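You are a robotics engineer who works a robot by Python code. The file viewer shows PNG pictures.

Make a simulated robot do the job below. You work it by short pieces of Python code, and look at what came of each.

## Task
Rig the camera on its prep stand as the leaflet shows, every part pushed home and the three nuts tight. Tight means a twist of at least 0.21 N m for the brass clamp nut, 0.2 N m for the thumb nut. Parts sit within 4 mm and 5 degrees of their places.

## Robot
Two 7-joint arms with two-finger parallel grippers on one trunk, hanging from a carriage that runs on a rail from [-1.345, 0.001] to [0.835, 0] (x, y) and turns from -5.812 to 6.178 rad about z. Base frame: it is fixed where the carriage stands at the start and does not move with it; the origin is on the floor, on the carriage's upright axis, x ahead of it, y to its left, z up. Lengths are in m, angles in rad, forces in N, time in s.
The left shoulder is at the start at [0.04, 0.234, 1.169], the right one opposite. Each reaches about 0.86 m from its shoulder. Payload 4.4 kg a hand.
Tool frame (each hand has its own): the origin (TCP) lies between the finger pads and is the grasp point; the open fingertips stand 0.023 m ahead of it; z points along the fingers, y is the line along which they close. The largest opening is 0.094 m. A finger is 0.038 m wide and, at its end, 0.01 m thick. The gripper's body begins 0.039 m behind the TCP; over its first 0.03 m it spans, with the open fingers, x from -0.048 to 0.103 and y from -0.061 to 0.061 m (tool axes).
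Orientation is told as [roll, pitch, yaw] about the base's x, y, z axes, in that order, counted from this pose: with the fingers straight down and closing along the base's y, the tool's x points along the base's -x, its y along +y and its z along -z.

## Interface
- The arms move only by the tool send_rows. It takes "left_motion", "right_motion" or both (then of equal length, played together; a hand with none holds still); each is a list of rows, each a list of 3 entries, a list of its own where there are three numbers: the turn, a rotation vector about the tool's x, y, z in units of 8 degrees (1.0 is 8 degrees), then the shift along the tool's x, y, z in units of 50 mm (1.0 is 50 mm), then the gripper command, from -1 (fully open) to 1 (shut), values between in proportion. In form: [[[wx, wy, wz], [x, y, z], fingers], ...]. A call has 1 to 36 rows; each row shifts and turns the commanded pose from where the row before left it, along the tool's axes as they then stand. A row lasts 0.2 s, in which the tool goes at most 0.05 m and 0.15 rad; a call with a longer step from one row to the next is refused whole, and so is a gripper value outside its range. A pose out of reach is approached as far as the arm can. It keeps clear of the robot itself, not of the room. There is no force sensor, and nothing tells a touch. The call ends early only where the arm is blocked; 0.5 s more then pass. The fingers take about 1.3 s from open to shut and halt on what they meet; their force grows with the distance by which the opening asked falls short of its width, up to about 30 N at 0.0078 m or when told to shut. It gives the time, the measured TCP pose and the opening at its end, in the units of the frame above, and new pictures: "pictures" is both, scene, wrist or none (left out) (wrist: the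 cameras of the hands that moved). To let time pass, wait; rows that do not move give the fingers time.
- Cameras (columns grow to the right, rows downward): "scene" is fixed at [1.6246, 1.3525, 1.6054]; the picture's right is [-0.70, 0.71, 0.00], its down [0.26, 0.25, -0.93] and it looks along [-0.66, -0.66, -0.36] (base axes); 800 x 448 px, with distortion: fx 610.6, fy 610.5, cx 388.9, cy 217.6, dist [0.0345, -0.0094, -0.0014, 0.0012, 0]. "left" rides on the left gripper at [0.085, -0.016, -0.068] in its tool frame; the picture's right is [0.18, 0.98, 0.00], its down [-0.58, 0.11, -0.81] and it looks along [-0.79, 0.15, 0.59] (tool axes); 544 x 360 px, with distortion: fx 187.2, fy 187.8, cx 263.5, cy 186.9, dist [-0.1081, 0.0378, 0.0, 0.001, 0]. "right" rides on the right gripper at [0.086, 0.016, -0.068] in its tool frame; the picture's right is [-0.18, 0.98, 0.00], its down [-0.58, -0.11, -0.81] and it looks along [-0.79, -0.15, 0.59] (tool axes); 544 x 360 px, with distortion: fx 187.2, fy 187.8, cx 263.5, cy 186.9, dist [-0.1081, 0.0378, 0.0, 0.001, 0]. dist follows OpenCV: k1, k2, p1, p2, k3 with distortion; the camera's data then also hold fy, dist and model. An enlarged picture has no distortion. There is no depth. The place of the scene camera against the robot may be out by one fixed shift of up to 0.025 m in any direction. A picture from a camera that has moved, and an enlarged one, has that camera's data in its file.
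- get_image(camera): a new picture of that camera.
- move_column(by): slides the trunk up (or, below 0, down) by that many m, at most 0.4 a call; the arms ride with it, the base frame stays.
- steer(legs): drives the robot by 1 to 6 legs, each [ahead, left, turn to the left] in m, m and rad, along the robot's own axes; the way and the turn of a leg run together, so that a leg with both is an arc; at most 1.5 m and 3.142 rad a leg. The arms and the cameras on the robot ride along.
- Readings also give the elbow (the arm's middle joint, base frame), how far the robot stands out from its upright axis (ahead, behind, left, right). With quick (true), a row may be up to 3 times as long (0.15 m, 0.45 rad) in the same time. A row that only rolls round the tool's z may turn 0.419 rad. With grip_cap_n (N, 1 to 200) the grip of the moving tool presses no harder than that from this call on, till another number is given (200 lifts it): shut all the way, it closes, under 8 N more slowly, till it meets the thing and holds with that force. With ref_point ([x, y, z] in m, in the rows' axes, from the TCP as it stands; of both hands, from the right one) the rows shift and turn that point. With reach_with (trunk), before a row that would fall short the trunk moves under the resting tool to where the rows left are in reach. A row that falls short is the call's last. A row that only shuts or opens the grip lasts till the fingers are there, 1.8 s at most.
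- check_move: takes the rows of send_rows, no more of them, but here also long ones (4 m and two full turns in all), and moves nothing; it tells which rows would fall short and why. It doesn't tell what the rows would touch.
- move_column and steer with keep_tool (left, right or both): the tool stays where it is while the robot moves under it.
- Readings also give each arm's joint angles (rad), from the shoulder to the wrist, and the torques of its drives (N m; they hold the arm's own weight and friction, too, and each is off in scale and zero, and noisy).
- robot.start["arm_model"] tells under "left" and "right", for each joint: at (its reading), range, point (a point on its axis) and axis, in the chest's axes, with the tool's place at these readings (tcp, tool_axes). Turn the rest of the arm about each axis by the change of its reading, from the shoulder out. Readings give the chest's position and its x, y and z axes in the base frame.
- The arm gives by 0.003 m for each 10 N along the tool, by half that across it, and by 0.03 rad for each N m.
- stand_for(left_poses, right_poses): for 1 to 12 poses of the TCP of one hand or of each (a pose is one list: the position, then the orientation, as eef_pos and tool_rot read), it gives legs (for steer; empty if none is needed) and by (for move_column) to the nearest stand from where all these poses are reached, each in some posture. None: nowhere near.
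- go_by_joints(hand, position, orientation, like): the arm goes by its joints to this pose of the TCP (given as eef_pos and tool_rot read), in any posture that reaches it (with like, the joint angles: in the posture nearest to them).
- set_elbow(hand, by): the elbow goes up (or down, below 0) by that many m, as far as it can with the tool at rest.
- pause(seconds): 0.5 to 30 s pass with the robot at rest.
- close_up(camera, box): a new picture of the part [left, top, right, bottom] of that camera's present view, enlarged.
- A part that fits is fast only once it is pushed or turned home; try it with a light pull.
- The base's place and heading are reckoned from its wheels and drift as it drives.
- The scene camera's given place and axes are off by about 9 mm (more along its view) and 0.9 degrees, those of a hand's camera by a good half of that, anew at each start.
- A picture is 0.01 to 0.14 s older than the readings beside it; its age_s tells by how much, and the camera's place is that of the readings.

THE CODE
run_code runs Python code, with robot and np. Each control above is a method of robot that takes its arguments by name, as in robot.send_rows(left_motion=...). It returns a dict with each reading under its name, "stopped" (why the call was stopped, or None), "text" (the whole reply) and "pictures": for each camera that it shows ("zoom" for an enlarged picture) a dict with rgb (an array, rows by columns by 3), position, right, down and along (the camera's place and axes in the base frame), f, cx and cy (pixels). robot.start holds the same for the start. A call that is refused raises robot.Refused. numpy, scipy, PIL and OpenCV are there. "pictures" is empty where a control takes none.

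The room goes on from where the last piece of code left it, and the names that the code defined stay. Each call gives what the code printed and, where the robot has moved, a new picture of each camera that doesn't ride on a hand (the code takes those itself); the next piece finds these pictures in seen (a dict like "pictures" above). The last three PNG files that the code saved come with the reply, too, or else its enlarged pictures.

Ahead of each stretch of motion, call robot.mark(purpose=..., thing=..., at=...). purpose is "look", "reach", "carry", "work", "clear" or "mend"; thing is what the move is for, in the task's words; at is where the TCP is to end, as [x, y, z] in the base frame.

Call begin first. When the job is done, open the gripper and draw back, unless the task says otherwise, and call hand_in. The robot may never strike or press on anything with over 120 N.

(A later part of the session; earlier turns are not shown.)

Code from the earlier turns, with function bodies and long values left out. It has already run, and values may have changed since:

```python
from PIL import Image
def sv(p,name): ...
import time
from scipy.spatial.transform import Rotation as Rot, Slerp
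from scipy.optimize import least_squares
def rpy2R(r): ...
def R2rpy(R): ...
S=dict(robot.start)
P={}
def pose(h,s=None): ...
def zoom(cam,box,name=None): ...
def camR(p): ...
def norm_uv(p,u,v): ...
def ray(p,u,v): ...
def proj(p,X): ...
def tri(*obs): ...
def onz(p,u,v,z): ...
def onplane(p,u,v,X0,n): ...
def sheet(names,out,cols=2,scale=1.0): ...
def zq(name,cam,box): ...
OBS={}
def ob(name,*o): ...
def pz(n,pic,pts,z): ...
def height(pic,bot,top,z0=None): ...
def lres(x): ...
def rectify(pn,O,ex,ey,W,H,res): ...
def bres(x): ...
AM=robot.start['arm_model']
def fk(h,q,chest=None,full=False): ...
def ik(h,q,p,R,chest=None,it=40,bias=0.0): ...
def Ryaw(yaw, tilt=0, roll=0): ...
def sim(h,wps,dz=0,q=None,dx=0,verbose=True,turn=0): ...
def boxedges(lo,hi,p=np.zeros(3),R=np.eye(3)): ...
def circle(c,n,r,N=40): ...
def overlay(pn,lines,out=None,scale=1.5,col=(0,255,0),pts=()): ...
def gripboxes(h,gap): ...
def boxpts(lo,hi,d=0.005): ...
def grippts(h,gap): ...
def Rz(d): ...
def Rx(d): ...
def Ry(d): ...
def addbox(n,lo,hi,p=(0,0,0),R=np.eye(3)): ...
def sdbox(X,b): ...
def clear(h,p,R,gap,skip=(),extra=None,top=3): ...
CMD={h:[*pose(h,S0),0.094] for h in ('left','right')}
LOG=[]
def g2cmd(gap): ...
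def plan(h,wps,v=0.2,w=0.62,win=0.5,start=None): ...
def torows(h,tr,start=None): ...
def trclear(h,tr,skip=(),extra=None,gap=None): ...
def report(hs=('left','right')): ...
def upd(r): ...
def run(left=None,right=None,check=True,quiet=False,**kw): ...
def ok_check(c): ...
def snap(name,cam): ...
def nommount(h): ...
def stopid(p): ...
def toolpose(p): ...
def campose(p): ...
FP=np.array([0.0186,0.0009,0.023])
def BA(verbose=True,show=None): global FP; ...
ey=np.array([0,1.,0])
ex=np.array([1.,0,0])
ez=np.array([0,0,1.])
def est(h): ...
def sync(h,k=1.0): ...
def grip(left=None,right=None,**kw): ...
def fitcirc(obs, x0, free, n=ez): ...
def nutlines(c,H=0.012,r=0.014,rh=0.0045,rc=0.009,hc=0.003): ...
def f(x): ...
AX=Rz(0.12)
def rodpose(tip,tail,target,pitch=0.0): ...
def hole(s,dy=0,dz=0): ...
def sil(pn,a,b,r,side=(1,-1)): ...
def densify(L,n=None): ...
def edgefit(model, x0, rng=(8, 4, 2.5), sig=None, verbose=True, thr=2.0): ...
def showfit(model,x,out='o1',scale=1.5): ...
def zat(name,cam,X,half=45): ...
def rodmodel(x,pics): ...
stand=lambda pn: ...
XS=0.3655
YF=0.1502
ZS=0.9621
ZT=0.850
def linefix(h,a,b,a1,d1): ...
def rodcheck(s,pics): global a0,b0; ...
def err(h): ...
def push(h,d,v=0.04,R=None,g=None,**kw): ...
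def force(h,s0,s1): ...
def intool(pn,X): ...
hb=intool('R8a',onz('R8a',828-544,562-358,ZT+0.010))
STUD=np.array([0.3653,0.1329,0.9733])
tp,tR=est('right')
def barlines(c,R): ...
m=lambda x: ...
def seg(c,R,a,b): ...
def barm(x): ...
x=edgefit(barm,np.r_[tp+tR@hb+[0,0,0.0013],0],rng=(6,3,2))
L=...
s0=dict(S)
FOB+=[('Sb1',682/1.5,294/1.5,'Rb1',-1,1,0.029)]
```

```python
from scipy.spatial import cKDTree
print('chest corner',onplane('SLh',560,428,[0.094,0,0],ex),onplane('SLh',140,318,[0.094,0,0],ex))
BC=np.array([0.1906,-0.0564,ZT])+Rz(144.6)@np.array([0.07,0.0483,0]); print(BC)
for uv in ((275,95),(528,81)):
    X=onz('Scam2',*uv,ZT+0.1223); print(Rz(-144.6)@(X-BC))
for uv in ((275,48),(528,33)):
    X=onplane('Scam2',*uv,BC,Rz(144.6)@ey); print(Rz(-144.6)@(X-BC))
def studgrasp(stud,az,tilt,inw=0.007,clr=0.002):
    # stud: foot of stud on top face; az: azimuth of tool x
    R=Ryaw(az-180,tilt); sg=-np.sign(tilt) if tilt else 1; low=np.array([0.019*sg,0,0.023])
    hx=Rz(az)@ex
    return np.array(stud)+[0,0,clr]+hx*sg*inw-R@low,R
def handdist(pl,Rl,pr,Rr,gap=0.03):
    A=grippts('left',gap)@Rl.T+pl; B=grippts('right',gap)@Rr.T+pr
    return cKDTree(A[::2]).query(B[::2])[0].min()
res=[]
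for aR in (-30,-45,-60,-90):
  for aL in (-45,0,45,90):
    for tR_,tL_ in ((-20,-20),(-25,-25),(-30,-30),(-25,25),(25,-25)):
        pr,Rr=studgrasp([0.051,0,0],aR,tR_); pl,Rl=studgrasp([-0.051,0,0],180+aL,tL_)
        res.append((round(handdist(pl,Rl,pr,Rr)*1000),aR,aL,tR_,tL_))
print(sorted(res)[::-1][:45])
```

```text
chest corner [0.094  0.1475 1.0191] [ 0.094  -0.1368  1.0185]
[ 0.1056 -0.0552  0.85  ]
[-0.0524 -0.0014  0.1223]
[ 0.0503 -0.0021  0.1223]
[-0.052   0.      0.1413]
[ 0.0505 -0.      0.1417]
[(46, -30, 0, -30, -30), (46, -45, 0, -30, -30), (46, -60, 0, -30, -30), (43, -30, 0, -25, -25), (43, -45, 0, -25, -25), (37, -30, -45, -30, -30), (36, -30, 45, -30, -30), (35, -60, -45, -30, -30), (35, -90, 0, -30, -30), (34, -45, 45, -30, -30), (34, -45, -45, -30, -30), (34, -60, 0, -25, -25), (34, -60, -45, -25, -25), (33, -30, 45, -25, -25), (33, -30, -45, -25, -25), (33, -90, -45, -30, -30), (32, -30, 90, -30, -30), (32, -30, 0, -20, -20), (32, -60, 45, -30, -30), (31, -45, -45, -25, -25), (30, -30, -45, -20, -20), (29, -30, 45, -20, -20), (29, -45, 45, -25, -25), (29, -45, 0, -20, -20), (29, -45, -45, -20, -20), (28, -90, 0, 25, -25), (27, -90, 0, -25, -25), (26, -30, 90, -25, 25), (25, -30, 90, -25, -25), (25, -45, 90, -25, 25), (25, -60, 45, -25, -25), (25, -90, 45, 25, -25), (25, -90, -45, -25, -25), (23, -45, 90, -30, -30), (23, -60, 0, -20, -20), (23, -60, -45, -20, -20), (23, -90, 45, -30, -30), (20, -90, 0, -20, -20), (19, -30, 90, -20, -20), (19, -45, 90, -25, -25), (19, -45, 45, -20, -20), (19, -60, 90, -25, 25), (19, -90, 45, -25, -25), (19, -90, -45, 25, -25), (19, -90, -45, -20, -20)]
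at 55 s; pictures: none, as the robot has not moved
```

```python
def ike(h,q,p,R,elb,chest=None):
    lo,hi=np.array(AM[h]['range']).T
    def f(q):
        pp,RR,pts,axs=fk(h,q,chest,True)
        return np.r_[(p-pp)*100,30*Rot.from_matrix(R@RR.T).as_rotvec(),(pts[3]-elb)*0.3]
    s=least_squares(f,np.clip(q,lo+0.03,hi-0.03),bounds=(lo+0.02,hi-0.02)); return s.x,np.linalg.norm(s.fun[:3])/100
def armpts(h,q,ch):
    pp,RR,pts,axs=fk(h,q,ch,True)
    return np.vstack([np.linspace(pts[1],pts[3],15),np.linspace(pts[3],pts[5],15),np.linspace(pts[5],pts[6],4)])
TB=-22; AR=-45; AL=0
def bodygrips(c,front):
    f=Rz(front)@ex; top=np.array(c)+[0,0,0.1223]
    return studgrasp(top-0.051*f,front+180+AL,TB),studgrasp(top+0.051*f,front+AR,TB)
BF=np.array([XS,YF,ZS])+AX@ey*0.075
bp=[(BC,144.6),(BC+[0.005,0.005,0.03],146),(BC+[0.04,0.05,0.09],175),(np.array([0.22,0.11,0.99]),215),(np.array([0.30,0.18,0.995]),250),(BF+[0,0,0.025],270),(BF,270)]
for zc in (1.45,1.5,1.56):
    ch=(np.array([0,0,zc]),np.eye(3)); (pl,Rl),(pr,Rr)=bodygrips(*bp[0])
    ql,e1=ike('left',[1,0.3,-2,2,0.5,-1.2,0],pl,Rl,np.array([0.35,0.25,1.3]),ch)
    qr,e2=ike('right',[0.3,0.5,-1.9,2.0,-2.2,1.3,-0.5],pr,Rr,np.array([-0.05,-0.45,1.25]),ch)
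    print('zc',zc,e1,e2)
    for k in range(len(bp)):
        for s in (np.linspace(0,1,6)[1:] if k else [1]):
            c=bp[k-1][0]*(1-s)+bp[k][0]*s; a=bp[k-1][1]*(1-s)+bp[k][1]*s
            (pl,Rl),(pr,Rr)=bodygrips(c,a); ql,e1=ik('left',ql,pl,Rl,ch); qr,e2=ik('right',qr,pr,Rr,ch)
        A=armpts('left',ql,ch);B=armpts('right',qr,ch); cb_=(np.array([-0.094,-0.145,-0.15]),np.array([0.094,0.145,0.1]),ch[0],np.eye(3))
        print(np.round(ql,2),np.round(A[14],2),'|',np.round(qr,2),np.round(B[14],2),'e %.3f %.3f'%(e1,e2),'arms %.3f'%cKDTree(A).query(B)[0].min(),'chest %.3f %.3f'%(sdbox(A[12:],cb_).min(),sdbox(B[12:],cb_).min()))
```

```text
zc 1.45 8.863297121938424e-07 3.8085453483593175e-06
[ 1.02 -0.13 -2.07  1.8   1.32 -1.38 -1.69] [0.34 0.16 1.24] | [ 0.7   0.02 -2.16  2.12 -2.35  1.96  0.66] [ 0.27 -0.21  1.15] e 0.000 0.000 arms 0.008 chest 0.178 0.147
[ 1.05 -0.1  -2.02  1.88  1.34 -1.42 -1.65] [0.35 0.17 1.26] | [ 0.86 -0.1  -2.22  2.18 -2.18  1.89  0.79] [ 0.31 -0.17  1.19] e 0.000 0.000 arms 0.009 chest 0.159 0.116
[ 1.16  0.21 -1.9   2.16  1.37 -1.34 -1.25] [0.38 0.28 1.29] | [ 1.1  -0.28 -2.21  2.29 -2.05  1.88  0.49] [ 0.35 -0.11  1.27] e 0.000 0.000 arms 0.044 chest 0.171 0.053
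[ 1.24  0.84 -1.79  2.39  1.4  -1.2  -1.  ] [0.29 0.49 1.35] | [ 1.35 -0.29 -2.02  2.22 -2.12  1.76 -0.37] [ 0.38 -0.1   1.36] e 0.000 0.000 arms 0.169 chest 0.208 0.027
[ 1.22  1.17 -1.72  2.33  1.43 -1.05 -0.81] [0.2  0.57 1.39] | [ 1.47 -0.15 -1.98  2.05 -2.23  1.39 -1.23] [ 0.4  -0.15  1.4 ] e 0.000 0.000 arms 0.169 chest 0.270 0.135
[ 1.2   1.25 -1.67  2.2   1.45 -0.97 -0.67] [0.18 0.58 1.39] | [ 1.49 -0.12 -1.97  1.78 -2.13  1.09 -1.81] [ 0.41 -0.16  1.41] e 0.000 0.000 arms 0.169 chest 0.326 0.230
[ 1.15  1.23 -1.68  2.16  1.41 -0.92 -0.68] [0.18 0.58 1.38] | [ 1.43 -0.12 -1.98  1.74 -2.19  1.08 -1.83] [ 0.4  -0.16  1.39] e 0.000 0.000 arms 0.169 chest 0.331 0.232
zc 1.5 8.821389656919807e-07 4.791038805374417e-06
[ 0.9  -0.12 -2.09  1.66  1.23 -1.37 -1.79] [0.32 0.16 1.26] | [ 0.52  0.12 -2.06  1.98 -2.59  1.97  0.41] [ 0.21 -0.25  1.17] e 0.000 0.000 arms 0.051 chest 0.197 0.193
[ 0.94 -0.08 -2.04  1.76  1.25 -1.42 -1.74] [0.33 0.18 1.27] | [ 0.69  0.02 -2.17  2.06 -2.39  1.93  0.58] [ 0.26 -0.22  1.2 ] e 0.000 0.000 arms 0.022 chest 0.199 0.164
[ 1.04  0.23 -1.91  2.05  1.27 -1.35 -1.33] [0.35 0.29 1.3 ] | [ 0.95 -0.19 -2.26  2.19 -2.24  1.91  0.35] [ 0.32 -0.14  1.27] e 0.000 0.000 arms 0.067 chest 0.193 0.103
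[ 1.09  0.83 -1.78  2.3   1.29 -1.19 -1.06] [0.28 0.49 1.37] | [ 1.2  -0.25 -2.1   2.14 -2.28  1.78 -0.45] [ 0.37 -0.12  1.35] e 0.000 0.000 arms 0.169 chest 0.224 0.063
[ 1.07  1.13 -1.68  2.24  1.33 -1.   -0.84] [0.2  0.56 1.41] | [ 1.35 -0.14 -2.04  1.97 -2.34  1.38 -1.26] [ 0.39 -0.15  1.4 ] e 0.000 0.000 arms 0.169 chest 0.283 0.145
[ 1.04  1.21 -1.63  2.12  1.36 -0.9  -0.7 ] [0.18 0.57 1.42] | [ 1.38 -0.13 -2.01  1.7  -2.23  1.06 -1.83] [ 0.4  -0.16  1.42] e 0.000 0.000 arms 0.169 chest 0.334 0.237
[ 1.    1.18 -1.63  2.07  1.33 -0.86 -0.71] [0.18 0.57 1.4 ] | [ 1.32 -0.13 -2.02  1.66 -2.28  1.05 -1.85] [ 0.39 -0.16  1.39] e 0.000 0.000 arms 0.169 chest 0.338 0.245
zc 1.56 9.811976687095875e-07 1.123193023183371e-06
[ 0.78 -0.11 -2.09  1.48  1.15 -1.33 -1.91] [0.29 0.16 1.29] | [ 0.35  0.18 -1.93  1.8  -2.8   1.88  0.19] [ 0.16 -0.27  1.21] e 0.000 0.000 arms 0.090 chest 0.182 0.203
[ 0.81 -0.07 -2.04  1.59  1.15 -1.38 -1.86] [0.3  0.18 1.29] | [ 0.5   0.12 -2.07  1.88 -2.63  1.89  0.35] [ 0.21 -0.25  1.22] e 0.000 0.000 arms 0.065 chest 0.191 0.194
[ 0.91  0.24 -1.91  1.91  1.17 -1.33 -1.45] [0.33 0.29 1.32] | [ 0.78 -0.07 -2.25  2.04 -2.47  1.91  0.16] [ 0.29 -0.18  1.28] e 0.000 0.000 arms 0.100 chest 0.231 0.159
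[ 0.95  0.8  -1.76  2.17  1.19 -1.15 -1.14] [0.27 0.48 1.39] | [ 1.03 -0.19 -2.16  2.02 -2.45  1.75 -0.55] [ 0.34 -0.14  1.36] e 0.000 0.000 arms 0.169 chest 0.244 0.120
[ 0.9   1.07 -1.63  2.12  1.24 -0.95 -0.9 ] [0.2  0.55 1.43] | [ 1.22 -0.14 -2.11  1.86 -2.46  1.33 -1.29] [ 0.38 -0.16  1.42] e 0.000 0.000 arms 0.169 chest 0.300 0.176
[ 0.88  1.14 -1.57  1.99  1.29 -0.84 -0.75] [0.18 0.56 1.44] | [ 1.26 -0.14 -2.06  1.59 -2.33  1.01 -1.86] [ 0.38 -0.16  1.43] e 0.000 0.000 arms 0.169 chest 0.344 0.242
[ 0.84  1.1  -1.57  1.93  1.28 -0.8  -0.77] [0.19 0.55 1.43] | [ 1.19 -0.14 -2.06  1.53 -2.37  0.99 -1.89] [ 0.38 -0.16  1.41] e 0.000 0.000 arms 0.169 chest 0.349 0.234
at 55 s; pictures: none, as the robot has not moved
```

```python
def fkfast(h):
    m=AM[h]; A=np.array(m['axis']); A=A/np.linalg.norm(A,axis=1)[:,None]; Pp=np.array(m['point']); at=np.array(m['at'])
    K=np.array([[[0,-a[2],a[1]],[a[2],0,-a[0]],[-a[1],a[0],0]] for a in A]); K2=K@K
    T=np.array(m['tool_axes']).T; U,_,Vt=np.linalg.svd(T); return A,Pp,at,K,K2,U@Vt,np.array(m['tcp'])
_F={h:fkfast(h) for h in AM}
def fk(h,q,chest=None,full=False):
    A,Pp,at,K,K2,T,tcp=_F[h]; d=np.asarray(q)-at; Rs=np.eye(3)+np.sin(d)[:,None,None]*K+(1-np.cos(d))[:,None,None]*K2
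    R=np.eye(3); t=np.zeros(3); pts=np.empty((7,3)); axs=np.empty((7,3))
    for i in range(7):
        pts[i]=R@Pp[i]+t; axs[i]=R@A[i]; R=R@Rs[i]; t=pts[i]-R@Pp[i]
    c,Rc=chest if chest is not None else (np.array(S['chest position']),np.array(S['chest axes']).T)
    p=c+Rc@(R@tcp+t); Rt=Rc@R@T
    return (p,Rt,pts@Rc.T+c,axs@Rc.T) if full else (p,Rt)
def margin(h,q):
    lo,hi=np.array(AM[h]['range']).T; return np.minimum(q-lo,hi-q).min()
def trial(zc,aR,tR_,aL,tL_,flip,eR,verbose=False,dx=0,path=None):
    ch=(np.array([dx,0,zc]),np.eye(3)); path=path or bp
    def G(c,front):
        f=Rz(front)@ex; top=np.array(c)+[0,0,0.1223]
        return studgrasp(top-0.051*f,front+180+aL,tL_),studgrasp(top+0.051*f,front+aR,tR_)
    (pl,Rl),(pr,Rr)=G(*path[0])
    ql,e1=ike('left',[1,0.3,-2,2,0.5,-1.2,0],pl,Rl,np.array([0.4+dx,0.25,1.3]),ch)
    qr,e2=ike('right',[0.3,0.5,-1.5,2.0,0.5,-1.3,0] if flip else [0.3,0.5,-1.9,2.0,-2.2,1.3,-0.5],pr,Rr,np.array(eR)+[dx,0,0],ch)
    cb_=(np.array([-0.094,-0.145,-0.15]),np.array([0.094,0.145,0.1]),ch[0],np.eye(3)); ma=mj=mc=9; me=max(e1,e2)
    for k in range(len(path)):
        for s in (np.linspace(0,1,4)[1:] if k else [1]):
            c=path[k-1][0]*(1-s)+path[k][0]*s; a=path[k-1][1]*(1-s)+path[k][1]*s
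            (pl,Rl),(pr,Rr)=G(c,a); ql,e1=ik('left',ql,pl,Rl,ch,it=12); qr,e2=ik('right',qr,pr,Rr,ch,it=12)
            A=armpts('left',ql,ch);B=armpts('right',qr,ch)
            ma=min(ma,cKDTree(A[:28]).query(B)[0].min(),cKDTree(B[:28]).query(A)[0].min()); mc=min(mc,sdbox(A[12:],cb_).min(),sdbox(B[12:],cb_).min()); mj=min(mj,margin('left',ql),margin('right',qr)); me=max(me,e1,e2)
        if verbose: print(np.round(ql,2),np.round(A[14],2),'|',np.round(qr,2),np.round(B[14],2))
    return round(ma,3),round(mc,3),round(mj,2),round(me,4)
t0=time.time()
for aR,tR_,aL,tL_ in ((-45,-22,0,-22),(0,-22,0,-22),(45,-25,0,-22),(45,-25,45,-25),(-90,28,0,-25),(-135,28,0,-25),(-135,28,45,-28),(180,25,0,-22)):
    pr,Rr=studgrasp([0.051,0,0],aR,tR_); pl,Rl=studgrasp([-0.051,0,0],180+aL,tL_); hd=handdist(pl,Rl,pr,Rr)
    for flip in (0,1):
        print((aR,tR_,aL,tL_),'hand %.3f'%hd,'flip',flip,[trial(zc,aR,tR_,aL,tL_,flip,[-0.05,-0.45,1.2]) for zc in (1.5,1.6)])
print(time.time()-t0)
```

```text
(-45, -22, 0, -22) hand 0.034 flip 0 [(np.float64(0.028), np.float64(0.063), np.float64(0.03), np.float64(0.0)), (np.float64(0.084), np.float64(0.157), np.float64(0.05), np.float64(0.0))]
(-45, -22, 0, -22) hand 0.034 flip 1 [(np.float64(0.18), np.float64(0.063), np.float64(0.03), np.float64(0.0)), (np.float64(0.169), np.float64(0.159), np.float64(0.02), np.float64(0.0))]
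(0, -22, 0, -22) hand 0.040 flip 0 [(np.float64(0.034), np.float64(0.068), np.float64(0.01), np.float64(0.0)), (np.float64(0.079), np.float64(0.156), np.float64(0.03), np.float64(0.0))]
(0, -22, 0, -22) hand 0.040 flip 1 [(np.float64(0.186), np.float64(0.068), np.float64(0.12), np.float64(0.0)), (np.float64(0.19), np.float64(0.161), np.float64(0.25), np.float64(0.0))]
(45, -25, 0, -22) hand 0.040 flip 0 [(np.float64(0.035), np.float64(0.081), np.float64(0.0), np.float64(0.0807)), (np.float64(0.083), np.float64(0.159), np.float64(0.0), np.float64(0.1445))]
(45, -25, 0, -22) hand 0.040 flip 1 [(np.float64(0.195), np.float64(0.081), np.float64(0.13), np.float64(0.0)), (np.float64(0.197), np.float64(0.174), np.float64(0.25), np.float64(0.0))]
(45, -25, 45, -25) hand 0.031 flip 0 [(np.float64(0.068), np.float64(0.081), np.float64(0.0), np.float64(0.0807)), (np.float64(0.106), np.float64(0.159), np.float64(0.0), np.float64(0.1445))]
(45, -25, 45, -25) hand 0.031 flip 1 [(np.float64(0.207), np.float64(0.081), np.float64(0.11), np.float64(0.0)), (np.float64(0.208), np.float64(0.176), np.float64(0.32), np.float64(0.0))]
(-90, 28, 0, -25) hand 0.028 flip 0 [(np.float64(0.197), np.float64(0.078), np.float64(0.0), np.float64(0.0937)), (np.float64(0.193), np.float64(0.099), np.float64(0.0), np.float64(0.0534))]
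(-90, 28, 0, -25) hand 0.028 flip 1 [(np.float64(0.178), np.float64(0.104), np.float64(0.0), np.float64(0.0196)), (np.float64(0.181), np.float64(0.173), np.float64(0.0), np.float64(0.0353))]
(-135, 28, 0, -25) hand 0.024 flip 0 [(np.float64(0.198), np.float64(0.053), np.float64(0.0), np.float64(0.1511)), (np.float64(0.234), np.float64(0.104), np.float64(0.0), np.float64(0.1348))]
(-135, 28, 0, -25) hand 0.024 flip 1 [(np.float64(0.208), np.float64(0.083), np.float64(0.0), np.float64(0.0143)), (np.float64(0.209), np.float64(0.173), np.float64(0.0), np.float64(0.0566))]
(-135, 28, 45, -28) hand 0.022 flip 0 [(np.float64(0.219), np.float64(0.053), np.float64(0.0), np.float64(0.1511)), (np.float64(0.244), np.float64(0.104), np.float64(0.0), np.float64(0.1348))]
(-135, 28, 45, -28) hand 0.022 flip 1 [(np.float64(0.221), np.float64(0.083), np.float64(0.0), np.float64(0.0143)), (np.float64(0.222), np.float64(0.178), np.float64(0.0), np.float64(0.0566))]
(180, 25, 0, -22) hand 0.012 flip 0 [(np.float64(0.036), np.float64(0.066), np.float64(0.0), np.float64(0.0174)), (np.float64(0.083), np.float64(0.154), np.float64(0.0), np.float64(0.0))]
(180, 25, 0, -22) hand 0.012 flip 1 [(np.float64(0.192), np.float64(0.066), np.float64(0.11), np.float64(0.0)), (np.float64(0.195), np.float64(0.163), np.float64(0.14), np.float64(0.0))]
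14.795844554901123
at 55 s; pictures: none, as the robot has not moved
```

```python
print(trial(1.6,20,-22,0,-22,1,[-0.05,-0.45,1.2],verbose=True))
robot.mark(purpose='clear',thing='red clamp bar',at=[0.345,0.132,1.265])
z0=S['chest position'][2]
r=robot.move_column(by=0.28,keep_tool='left'); CMD['right'][0]=CMD['right'][0]+[0,0,0.28]; upd(r); print(r['stopped'],S['chest position']); report()
AR=20; AL=0
(pl,Rl),(pr,Rr)=bodygrips(BC,144.6)
pr_up=np.array([0.06,-0.03,1.12]); Rr_up=Ryaw(144.6+AR-180,-12)
qr,e=ike('right',[0.3,0.5,-1.5,2.0,0.5,-1.3,0],pr_up,Rr_up,np.array([-0.05,-0.45,1.25])); print(qr,e,fk('right',qr,None,True)[2][3])
```

```text
[ 0.74 -0.15 -2.15  1.33  1.16 -1.24 -1.98] [0.27 0.15 1.32] | [-0.19  0.32 -1.42  1.74 -0.53 -1.46  1.77] [-0.03 -0.32  1.24]
[ 0.78 -0.1  -2.1   1.45  1.15 -1.3  -1.92] [0.29 0.17 1.33] | [-0.2   0.33 -1.41  1.84 -0.53 -1.53  1.7 ] [-0.03 -0.33  1.24]
[ 0.9   0.21 -1.99  1.8   1.16 -1.22 -1.49] [0.32 0.28 1.36] | [-0.05  0.38 -1.53  2.05 -0.4  -1.55  1.25] [ 0.02 -0.34  1.24]
[ 0.96  0.76 -1.86  2.07  1.17 -1.04 -1.17] [0.27 0.47 1.42] | [ 0.31  0.23 -1.55  2.05  0.09 -1.5   0.65] [ 0.15 -0.29  1.25]
[ 0.92  1.02 -1.74  2.02  1.22 -0.84 -0.91] [0.21 0.54 1.46] | [ 0.65  0.13 -1.55  1.76  0.65 -1.25  0.02] [ 0.27 -0.25  1.3 ]
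[ 0.89  1.08 -1.68  1.9   1.28 -0.74 -0.77] [0.2  0.55 1.47] | [ 0.82 -0.02 -1.54  1.37  1.03 -1.13 -0.56] [ 0.31 -0.2   1.35]
[ 0.85  1.04 -1.68  1.83  1.28 -0.7  -0.79] [0.2  0.54 1.46] | [ 0.79 -0.04 -1.56  1.29  1.02 -1.09 -0.6 ] [ 0.31 -0.19  1.34]
(np.float64(0.193), np.float64(0.165), np.float64(0.25), np.float64(0.0))
None [-0.001, -0.0004, 1.5971]
left p [0.3341 0.2983 1.0741] err mm [-0.9 -1.7 -0.9] rot mrad [ 3.2 -4.6 -2.5] gap 0.0275 
   q [1.176, 0.883, -2.243, 1.868, 0.845, -0.796, 1.211] tq [12.41, 4.73, 3.8, 3.52, 0.03, -0.14, 0.26] elb [0.2678, 0.5058, 1.4812]
right p [0.3449 0.1322 1.2644] err mm [-0.1 -0.9 -1.1] rot mrad [ 1.   4.  -3.1] gap 0.0421 
   q [1.307, -0.054, -1.806, 1.716, -1.866, 1.395, -1.314] tq [20.7, -1.35, 8.71, 1.39, 0.1, 0.1, 0.03] elb [0.3994, -0.1858, 1.4904]
[-0.2145  0.3676 -1.3918  2.1723 -0.3642 -1.7821  1.5965] 1.0592614750144748e-06 [-0.0323 -0.3406  1.2437]
at 60 s; pictures: scene
```

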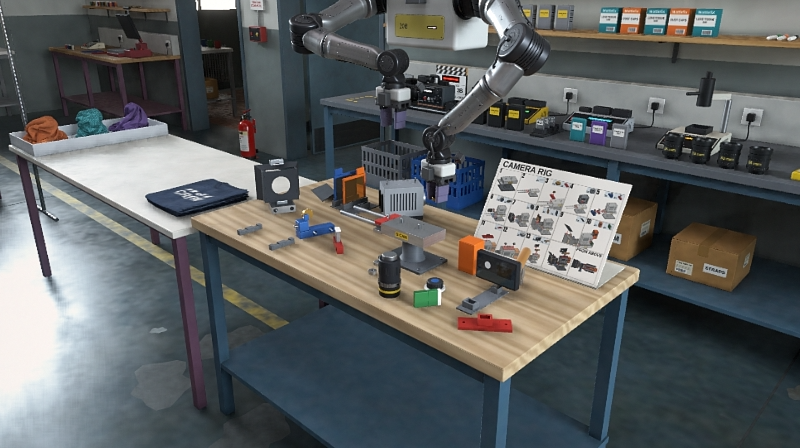

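```python
q0=np.array(S['right_joint angles']); tt=[]
for s in np.linspace(0,1,11):
    p,R=fk('right',q0*(1-s)+qr*s); tt.append((p,R,0.042)); print(np.round(p,3),np.round(R[:,2],2),end=' | ')
cl=trclear('right',tt); print(cl)
def joints(h,p,R,like=None):
    kw={} if like is None else dict(like=[float(a) for a in like])
    r=robot.go_by_joints(hand=h,position=[float(a) for a in p],orientation=R2rpy(R).tolist(),**kw); CMD[h][0]=np.array(p); CMD[h][1]=R; upd(r); print(r['stopped'],S['clock']); report([h])
robot.mark(purpose='reach',thing='camera body',at=pr_up.tolist())
if cl[0][0]>40:
    joints('right',pr_up,Rr_up,qr); snap('R9','right')
```

```text
[0.344 0.133 1.266] [-0.  0. -1.] | [0.264 0.17  1.254] [-0.35  0.31 -0.88] | [0.206 0.203 1.275] [-0.55  0.6  -0.58] | [0.181 0.225 1.309] [-0.53  0.82 -0.22] | [0.189 0.231 1.335] [-0.3   0.95  0.07] | [0.214 0.221 1.336] [0.06 0.98 0.18] | [0.238 0.193 1.305] [0.41 0.91 0.08] | [0.24  0.15  1.252] [ 0.64  0.74 -0.19] | [0.21  0.096 1.19 ] [ 0.68  0.51 -0.53] | [0.146 0.034 1.141] [ 0.51  0.23 -0.83] | [ 0.06 -0.03  1.12] [ 0.2  -0.06 -0.98] | [(101.6, 'body_v', 10, [0.019, 0.021, 0.023]), (121.3, 'body', 10, [0.019, -0.031, 0.023]), (166.8, 'filters', 10, [-0.019, -0.031, 0.023]), (226.5, 'slab', 8, [0.019, -0.031, 0.023])]
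None 64.5
right p [ 0.0593 -0.0295  1.1203] err mm [-0.7  0.5  0.3] rot mrad [ 0.7 -4.9 -3.8] gap 0.0421 
   q [-0.269, 0.36, -1.344, 2.164, -0.405, -1.752, 1.552] tq [-1.97, -1.57, -0.88, 6.14, -0.29, -0.01, -0.02] elb [-0.0511, -0.3395, 1.2489]
at 64 s; pictures: scene, R9.png
```

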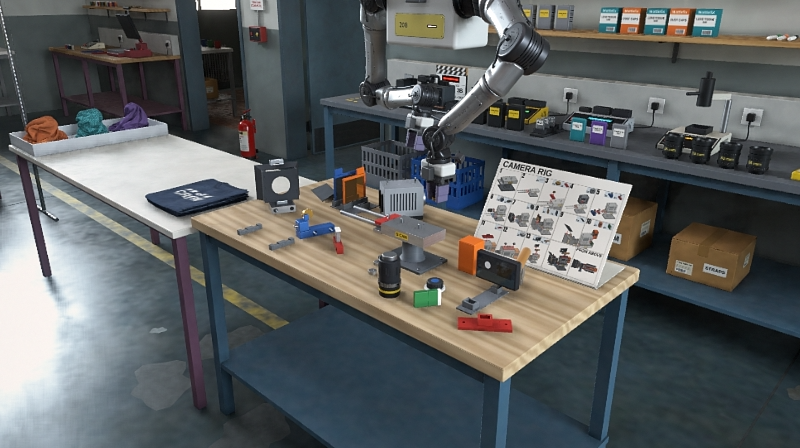

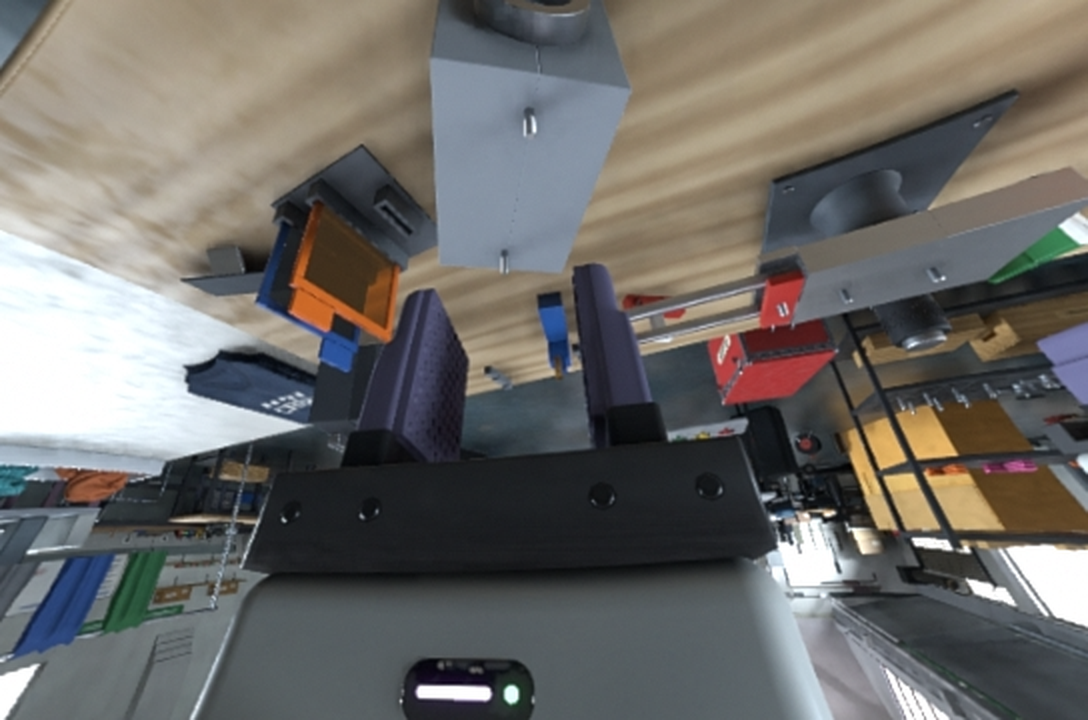

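```python
zq('R9a','right',[205,0,325,80]); zq('R9b','right',[205,95,300,155]); zq('R9c','right',[365,85,485,165]); zq('R9d','right',[80,105,160,160])
sheet(['R9a','R9b','R9c','R9d'],'sh1')
zq('R9e','right',[120,65,230,190]); zq('R9f','right',[450,35,544,110]); zq('Ln','left',[232,125,322,185]); zq('R9g','right',[350,85,420,135])
sheet(['R9e','R9f','Ln','R9g'],'sh2')
```

```text
at 64 s; pictures: sh1.png, sh2.png
```

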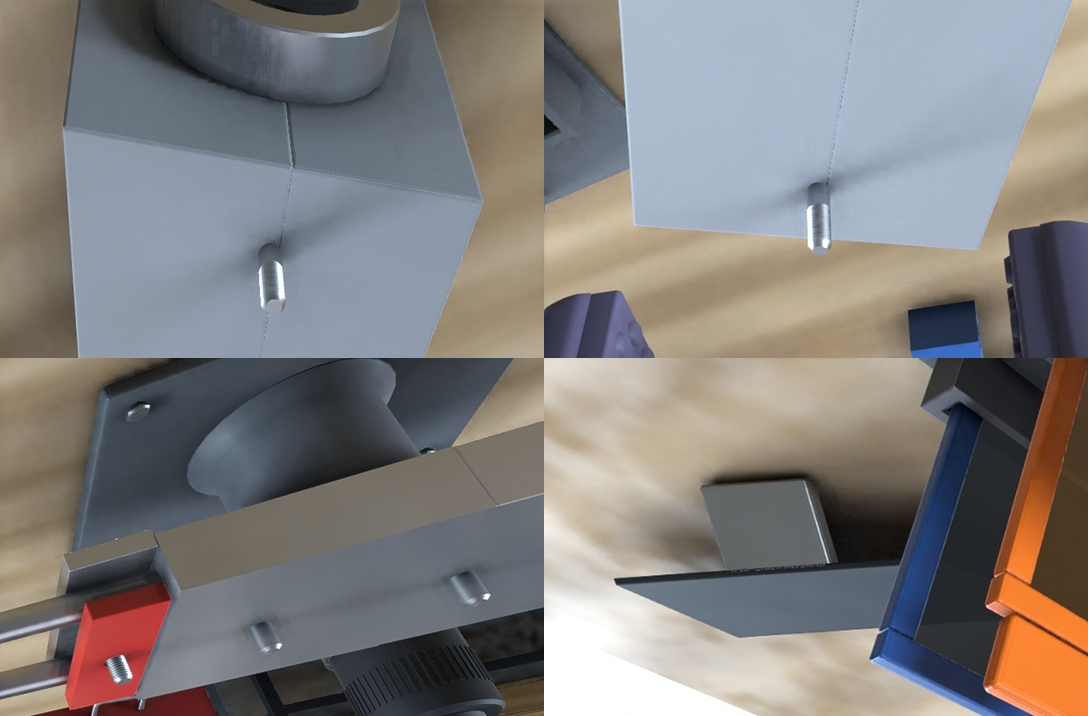

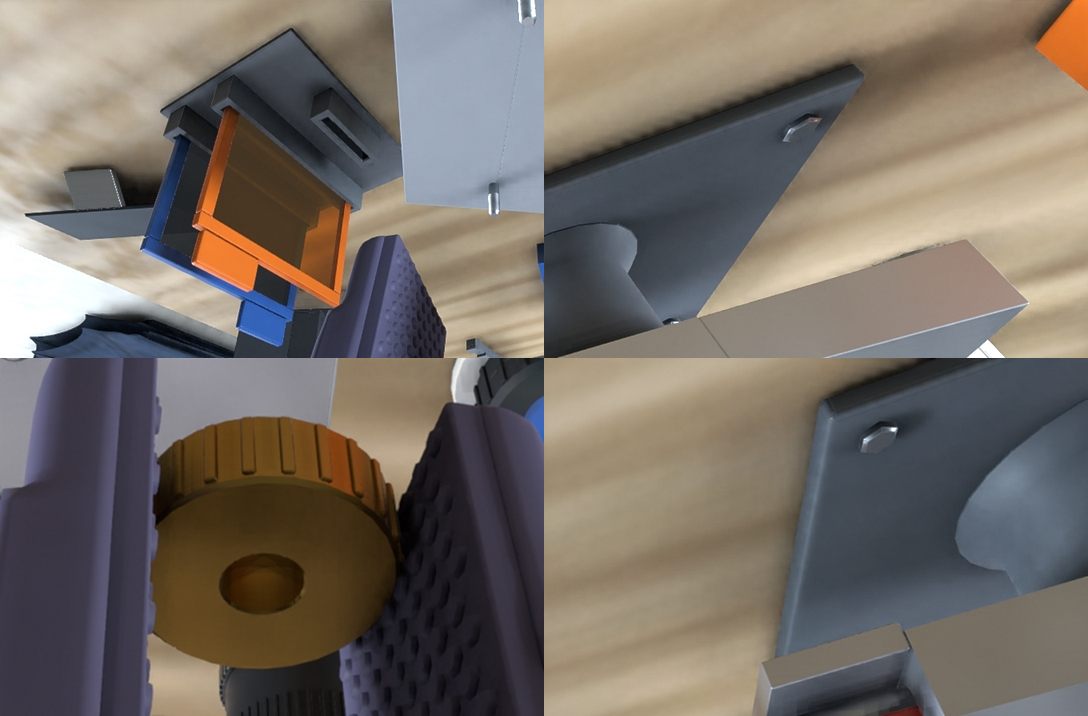

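```python
ob('bolt_mm',('R9c',138,412-358),('R9g',879-544,438-358)); ob('stud',('R9c',123,679-358)); ob('pin1',('R9c',271,648-358)); ob('pin2',('R9c',479,597-358))
ob('bolt_mp',('R9f',802-544,129)); ob('st_rear_mx',('R9f',1028-544,304)); ob('ledge_mx',('R9g',770-544,689-358))
ob('b_sf',('R9a',273,306),('Scam2',528,35)); ob('b_sr',('R9b',819-544,250),('Scam2',275,49))
ob('b_c1',('R9a',64,128),('Scam2',544,43)); ob('b_c2',('R9a',482,201),('Scam2',602,114)); ob('b_c3',('R9b',635-544,225),('Scam2',208,63)); ob('b_c4',('R9b',979-544,249),('Scam2',252,134))
zat('SL9','scene',est('left')[0],25); zat('SR9','scene',est('right')[0],25)
ims=[]
for pn,hp,h in (('SL9','Ln','left'),('SR9','R9a','right')):
    tp,tR=toolpose(hp); g=S[h+'_finger_gap']/2+FP[1]
    ims.append(overlay(pn,[],None,1,pts=[tp+tR@np.array([sx*FP[0],sy*g,FP[2]]) for sx in (-1,1) for sy in (-1,1)]))
Image.fromarray(np.vstack(ims)).save('o1.png')
```

```text
at 64 s; pictures: o1.png
```

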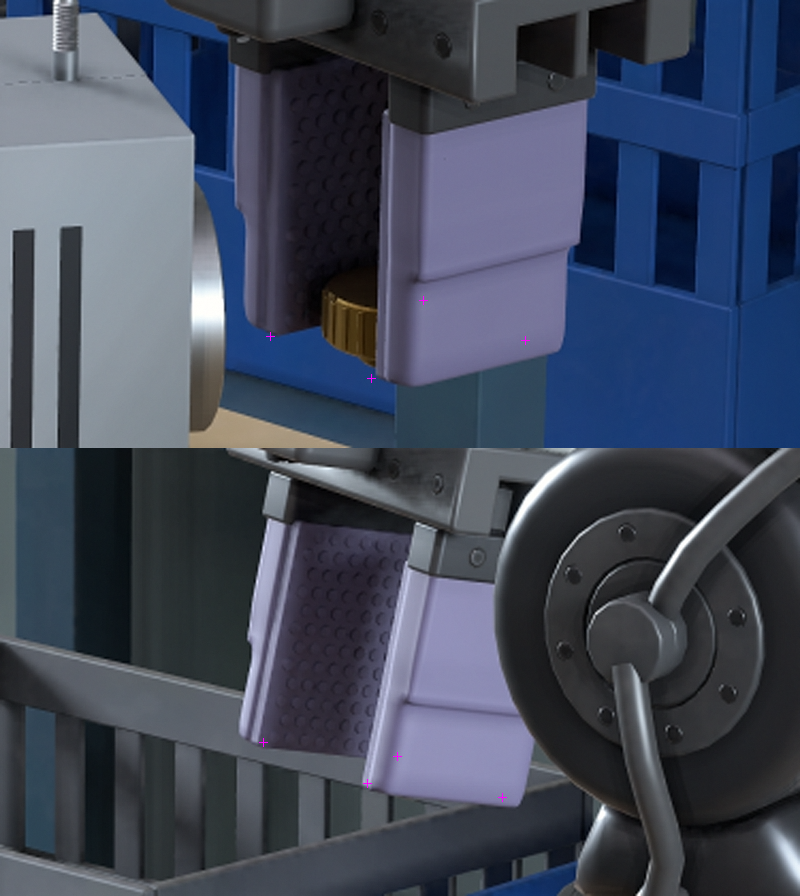

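```python
FOB+=[('SL9',376,377,'Ln',-1,1,0.0275),('SL9',276,336,'Ln',-1,-1,0.0275),('SR9',364,787-448,'R9a',-1,1,0.0421),('SR9',262,745-448,'R9a',-1,-1,0.0421)]
del OBS['filb']
LM=BA(show=['pin1','pin2','stud','st_front_mx','st_front_px','st_rear_mx','st_rear_px','ledge_mx','ledge_px','bolt_mm','b_sf','b_sr','b_c1','b_c2','b_c3','b_c4','barhole','nutnew','barh_b'])
def tooltri(pn,u,v,z):
    tp,tR=toolpose(pn); return tR.T@(onplane(pn,u,v,tp+tR[:,2]*z,tR[:,2])-tp)
print(intool('L4a',LM['nutnew']),tooltri('Ln',261,584-358,0.0128))
```

```text
{'scene': array([ 0.0086,  0.0094,  0.0055,  0.0031, -0.0138, -0.0198]), 'left': array([ 0.0029, -0.0065, -0.0012, -0.0067,  0.002 ,  0.0012]), 'right': array([ 0.0059,  0.0105,  0.0016,  0.0028, -0.002 , -0.005 ])} [0.0184 0.0009 0.0224] 32.64547895761672
[[-0.1, 0.1, -0.0, -0.2, -0.1, 0.0], [0.0, -0.0, 0.0, 0.1, 0.1, 0.0], [0.1, -0.0, -0.2, -0.2, -0.0, -0.2], [-0.2, 0.0, -0.1, 0.0, -0.1, -0.2], [0.3, 0.2, 0.2, -0.0, 0.1, 0.0], [-0.0, -0.0, -0.0, 0.1, -0.1, 0.0], [-0.0, -0.0, -0.0, 0.0, -0.2, 0.4], [-0.0, -0.0, 0.0, -0.1, 0.1, -0.1], [-0.1, 0.0, -0.1, 0.2, -0.3, -0.1], [0.0, 0.0, 0.0, -0.2, 0.3, -0.0], [-0.2, -0.0, -0.1, -0.0, -0.1, 0.1], [0.1, -0.1, 0.2, 0.5, 0.8, 0.1]]
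pin1 [0.3658 0.1901 0.9748] [('Sst', [-0.1, 0.4]), ('L5d', [0.8, -0.1]), ('L0a', [-0.7, -0.5]), ('R9c', [-0.3, 1.1])]
pin2 [0.3657 0.2604 0.9751] [('Sst', [1.3, 0.6]), ('L0a', [0.8, -0.5]), ('R9c', [-0.8, 3.7])]
stud [0.3652 0.1328 0.9732] [('Sst', [0.5, -0.1]), ('L1a', [-0.2, -0.3]), ('L5d', [0.2, -0.2]), ('R9c', [0.1, 1.4])]
st_front_mx [0.3157 0.1504 0.9621] [('Sst', [0.6, 0.3]), ('L1a', [-0.3, -0.0]), ('L5c', [0.0, -0.1])]
st_front_px [0.4156 0.1499 0.9621] [('Sst', [-0.6, -0.4]), ('L0a', [-0.0, -0.3]), ('L5d', [0.3, -0.0])]
st_rear_mx [0.3164 0.3196 0.9614] [('L5e', [-0.2, 0.4]), ('Sst', [-0.8, -0.6]), ('R9f', [0.2, -1.4])]
st_rear_px [0.4151 0.32   0.962 ] [('Sst', [1.3, -0.3]), ('L0a', [-1.1, 0.5])]
ledge_mx [0.3163 0.1155 0.9362] [('L5c', [-0.6, 0.5]), ('L1a', [-0.6, -0.1]), ('R9g', [1.1, -1.2])]
ledge_px [0.4155 0.1147 0.9356] [('Sst', [-1.7, -0.5]), ('L0a', [1.0, 0.0]), ('L0e', [0.0, -0.8]), ('L5d', [0.1, 0.3])]
bolt_mm [0.3134 0.1639 0.8624] [('L3b', [0.2, 0.3]), ('L1b', [0.3, 0.2]), ('L5c', [0.1, 0.0]), ('R9c', [-0.2, -0.3]), ('R9g', [-0.4, -0.0])]
b_sf [ 0.0697 -0.021   0.9936] [('R9a', [0.2, -0.3]), ('Scam2', [-0.8, -0.4])]
b_sr [ 0.1534 -0.0798  0.9939] [('R9b', [0.2, -0.3]), ('Scam2', [-0.4, -0.4])]
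b_c1 [ 0.0268 -0.0492  0.9746] [('R9a', [-0.2, 0.3]), ('Scam2', [1.0, 0.4])]
b_c2 [0.0815 0.0289 0.9743] [('R9a', [0.1, -0.2]), ('Scam2', [-0.5, -0.2])]
b_c3 [ 0.1412 -0.1292  0.9747] [('R9b', [0.0, -0.1]), ('Scam2', [-0.1, -0.1])]
b_c4 [ 0.1957 -0.0504  0.9747] [('R9b', [-0.2, 0.5]), ('Scam2', [0.6, 0.6])]
barhole [ 0.2912 -0.0673  0.8602] [('L3c', [-0.4, 0.0]), ('Sff', [0.1, 0.6]), ('R7a', [0.4, 0.0])]
nutnew [0.2615 0.1374 0.864 ] [('L3a', [-0.0, 0.1]), ('L2a', [0.1, -0.1]), ('L4a', [-0.1, 0.1])]
barh_b [0.3647 0.1327 0.9886] [('Sb1', [0.9, 0.7]), ('Rb1', [-0.4, 0.6])]
[-0.0007 -0.0002  0.0127] [-0.0007 -0.0001  0.0128]
at 64 s; pictures: none, as the robot has not moved
```

```python
STUD=np.array([0.3653,0.1328,0.9732]); nb=np.array([-0.0007,0,0.0268])
addbox('stud',[0.361,0.129,0.93],[0.3695,0.137,0.9732]); addbox('slab',[0.3155,0.1502,0.93],[0.4155,0.3202,0.9621]); addbox('bar',[0.321,0.118,0.9516],[0.41,0.148,0.9617])
sync('left',0.7)
for yaw in (40,55,70):
    sim('left',[(STUD+[0,0.02,0.06],Ryaw(yaw)),(STUD+[0,0,0.03],Ryaw(yaw))])
```

```text
sync left [-0.4 -1.3 -0.1] [ 2.6 -5.1 -2.3]
[0.365 0.153 1.033] [ 0.95  0.55 -1.98  1.64  0.87 -0.97  2.13] elbow [0.31 0.4  1.4 ] err 0.0000
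[0.365 0.133 1.003] [ 0.9   0.47 -1.96  1.52  0.86 -0.94  2.11] elbow [0.3  0.38 1.37] err 0.0000
[0.365 0.153 1.033] [ 0.9   0.57 -1.9   1.64  0.85 -1.01  2.35] elbow [0.29 0.41 1.39] err 0.0000
[0.365 0.133 1.003] [ 0.85  0.49 -1.89  1.52  0.84 -0.98  2.34] elbow [0.29 0.38 1.36] err 0.0000
[0.365 0.153 1.033] [ 0.81  0.59 -1.77  1.64  0.81 -1.08  2.54] elbow [0.27 0.41 1.37] err 0.0000
[0.365 0.133 1.003] [ 0.77  0.5  -1.76  1.52  0.8  -1.04  2.53] elbow [0.27 0.39 1.35] err 0.0000
at 64 s; pictures: none, as the robot has not moved
```

```python
Rn=Ryaw(70); p1=STUD+[0,0,0.004]-Rn@nb
robot.mark(purpose='carry',thing='brass clamp nut',at=p1.tolist())
tl=plan('left',[dict(p=p1+[0,0.01,0.03],R=Rn),dict(p=p1,v=0.06)])
print(trclear('left',tl,gap=0.028)); run(left=tl); sync('left',0)
zat('Sn','scene',STUD+[0,0,0.01],22); zat('Rn','right',STUD+[0,0,0.01],30); zat('Ln2','left',STUD+[0,0,0.008],45)
tp,tR=est('left'); c=tp+tR@nb; print('nut bottom',c,STUD)
m=lambda x:[(pn,L) for pn in ('Sn','Rn','Ln2') for L in nutlines(c,0.014,0.0143,rc=0.008,hc=0.004)+sil(pn,STUD-[0,0,0.011],STUD-[0,0,0.002],0.004)]
showfit(m,None,scale=1.2)
```

```text
[(11.7, 'stud', 16, [-0.005, 0.014, 0.023]), (18.9, 'slab', 16, [-0.019, 0.014, 0.023]), (19.3, 'bar', 16, [-0.01, 0.014, 0.023]), (29.4, 'rodA', 16, [0.0, 0.024, 0.023])]
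t 68.1 rows 17
left p [0.3657 0.1318 1.0046] err mm [ 0.6 -0.3  0.6] rot mrad [ 0.   0.  -3.7] gap 0.0275 
   q [0.763, 0.504, -1.752, 1.522, 0.791, -1.049, 2.525] tq [12.43, 1.36, 4.98, 4.68, 0.1, 0.04, 0.21] elb [0.2747, 0.3898, 1.349]
sync left [ 0.7 -0.1  0.7] [ 0.1 -0.3 -3.4]
nut bottom [0.366  0.1327 0.9779] [0.3653 0.1328 0.9732]
at 68 s; pictures: scene, o1.png
```

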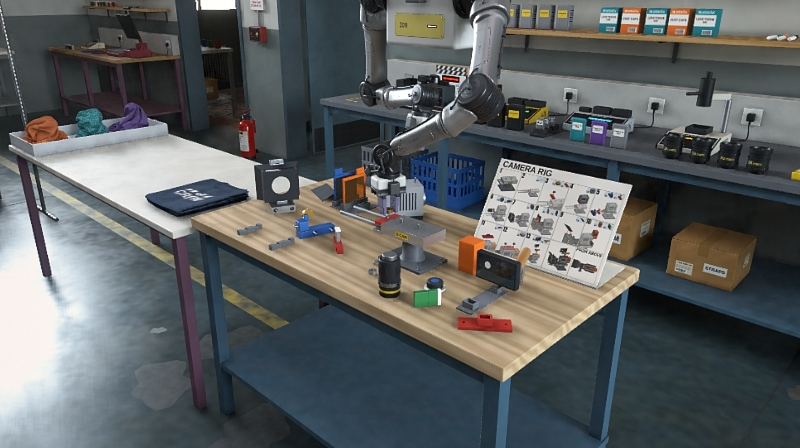

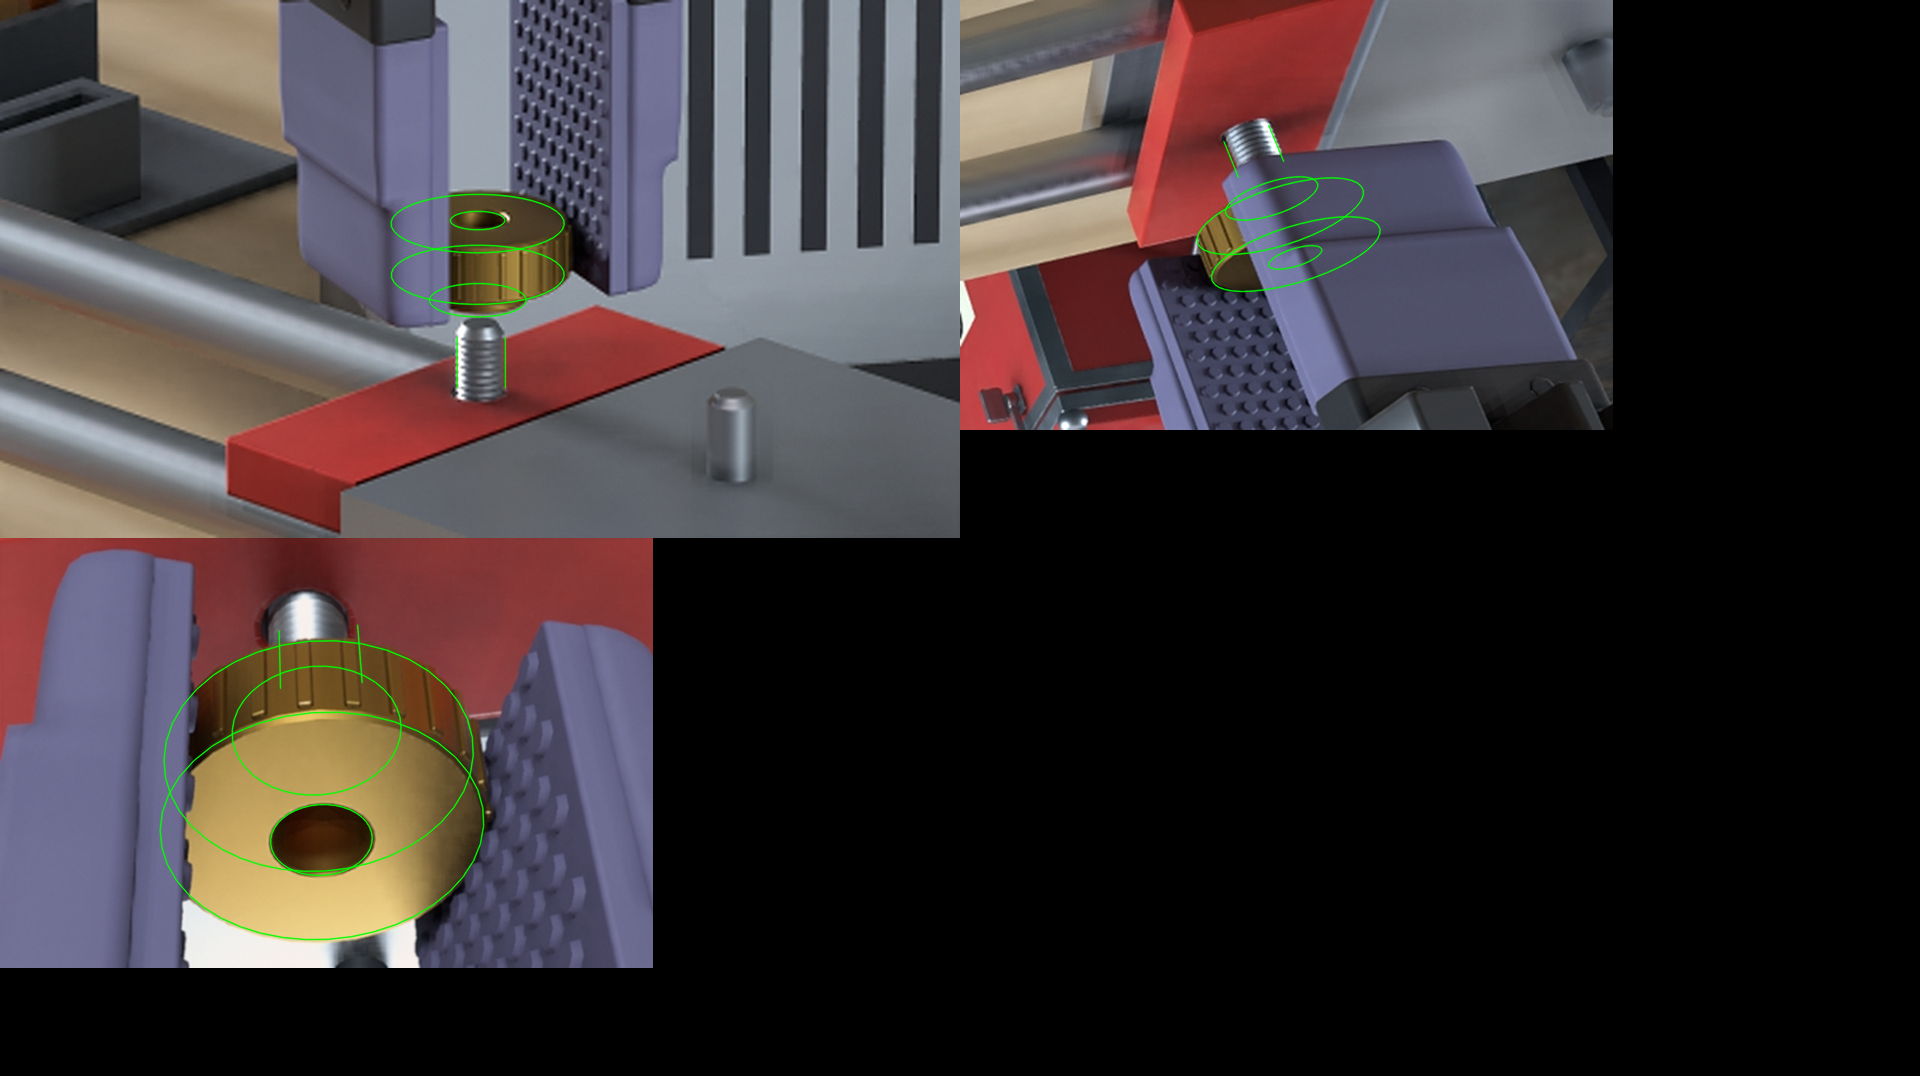

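```python
ob('nut_b',('Sn',481/1.2,219/1.2),('Ln2',322/1.2,(840-538)/1.2))
robot.mark(purpose='work',thing='brass clamp nut',at=[0.3653,0.1328,0.9885])
s0=dict(S); push('left',[0.0005,0.0003,-0.009],v=0.02); print(force('left',s0,S))
zat('Sn','scene',STUD+[0,0,0.005],22); sv(P['Sn'],'o1.png')
```

```text
push [ 0.5  0.3 -9. ] lag change [-1.4 -0.7 -0.6] pos [0.3649 0.1316 0.9951] gap 0.0275 tq [11.42, 2.2, 3.82, 4.31, 0.3, 0.17, 0.13]
[-0.8  1.  -2.8 -0.3  0.1 -0.1]
at 69 s; pictures: scene, o1.png
```

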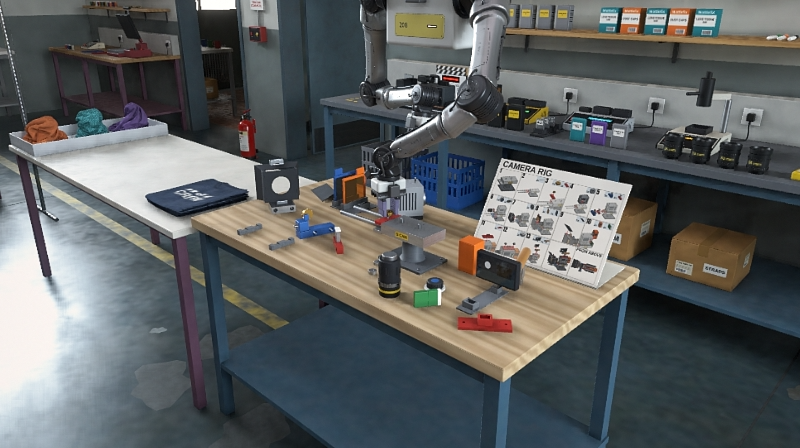

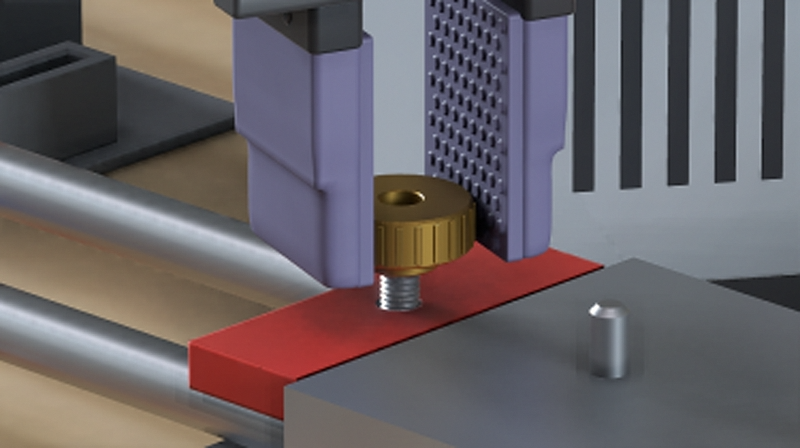

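```python
s1=dict(S); push('left',[0,0,-0.003],v=0.02); print(force('left',s1,S),force('left',s0,S))
def nuttop(name='Sn'):
    zat(name,'scene',STUD+[0,0,0.005],22); return P[name]
nuttop(); sv(P['Sn'],'o1.png'); print([np.round(proj('Sn',np.array([0.3653,0.1328,z])),1) for z in (0.9757,0.98,0.982)])
```

```text
push [ 0.  0. -3.] lag change [-0.2  0.3  1. ] pos [0.3646 0.1319 0.9932] gap 0.0275 tq [11.66, 1.42, 4.07, 4.58, 0.15, 0.09, 0.3]
[-0.1 -1.1  0.7  0.3 -0.2  0.1] [-0.8 -0.1 -2.1 -0.  -0.1  0.1]
[array([400.5, 235.6]), array([400.4, 215.3]), array([400.4, 205.8])]
at 70 s; pictures: scene, o1.png
```

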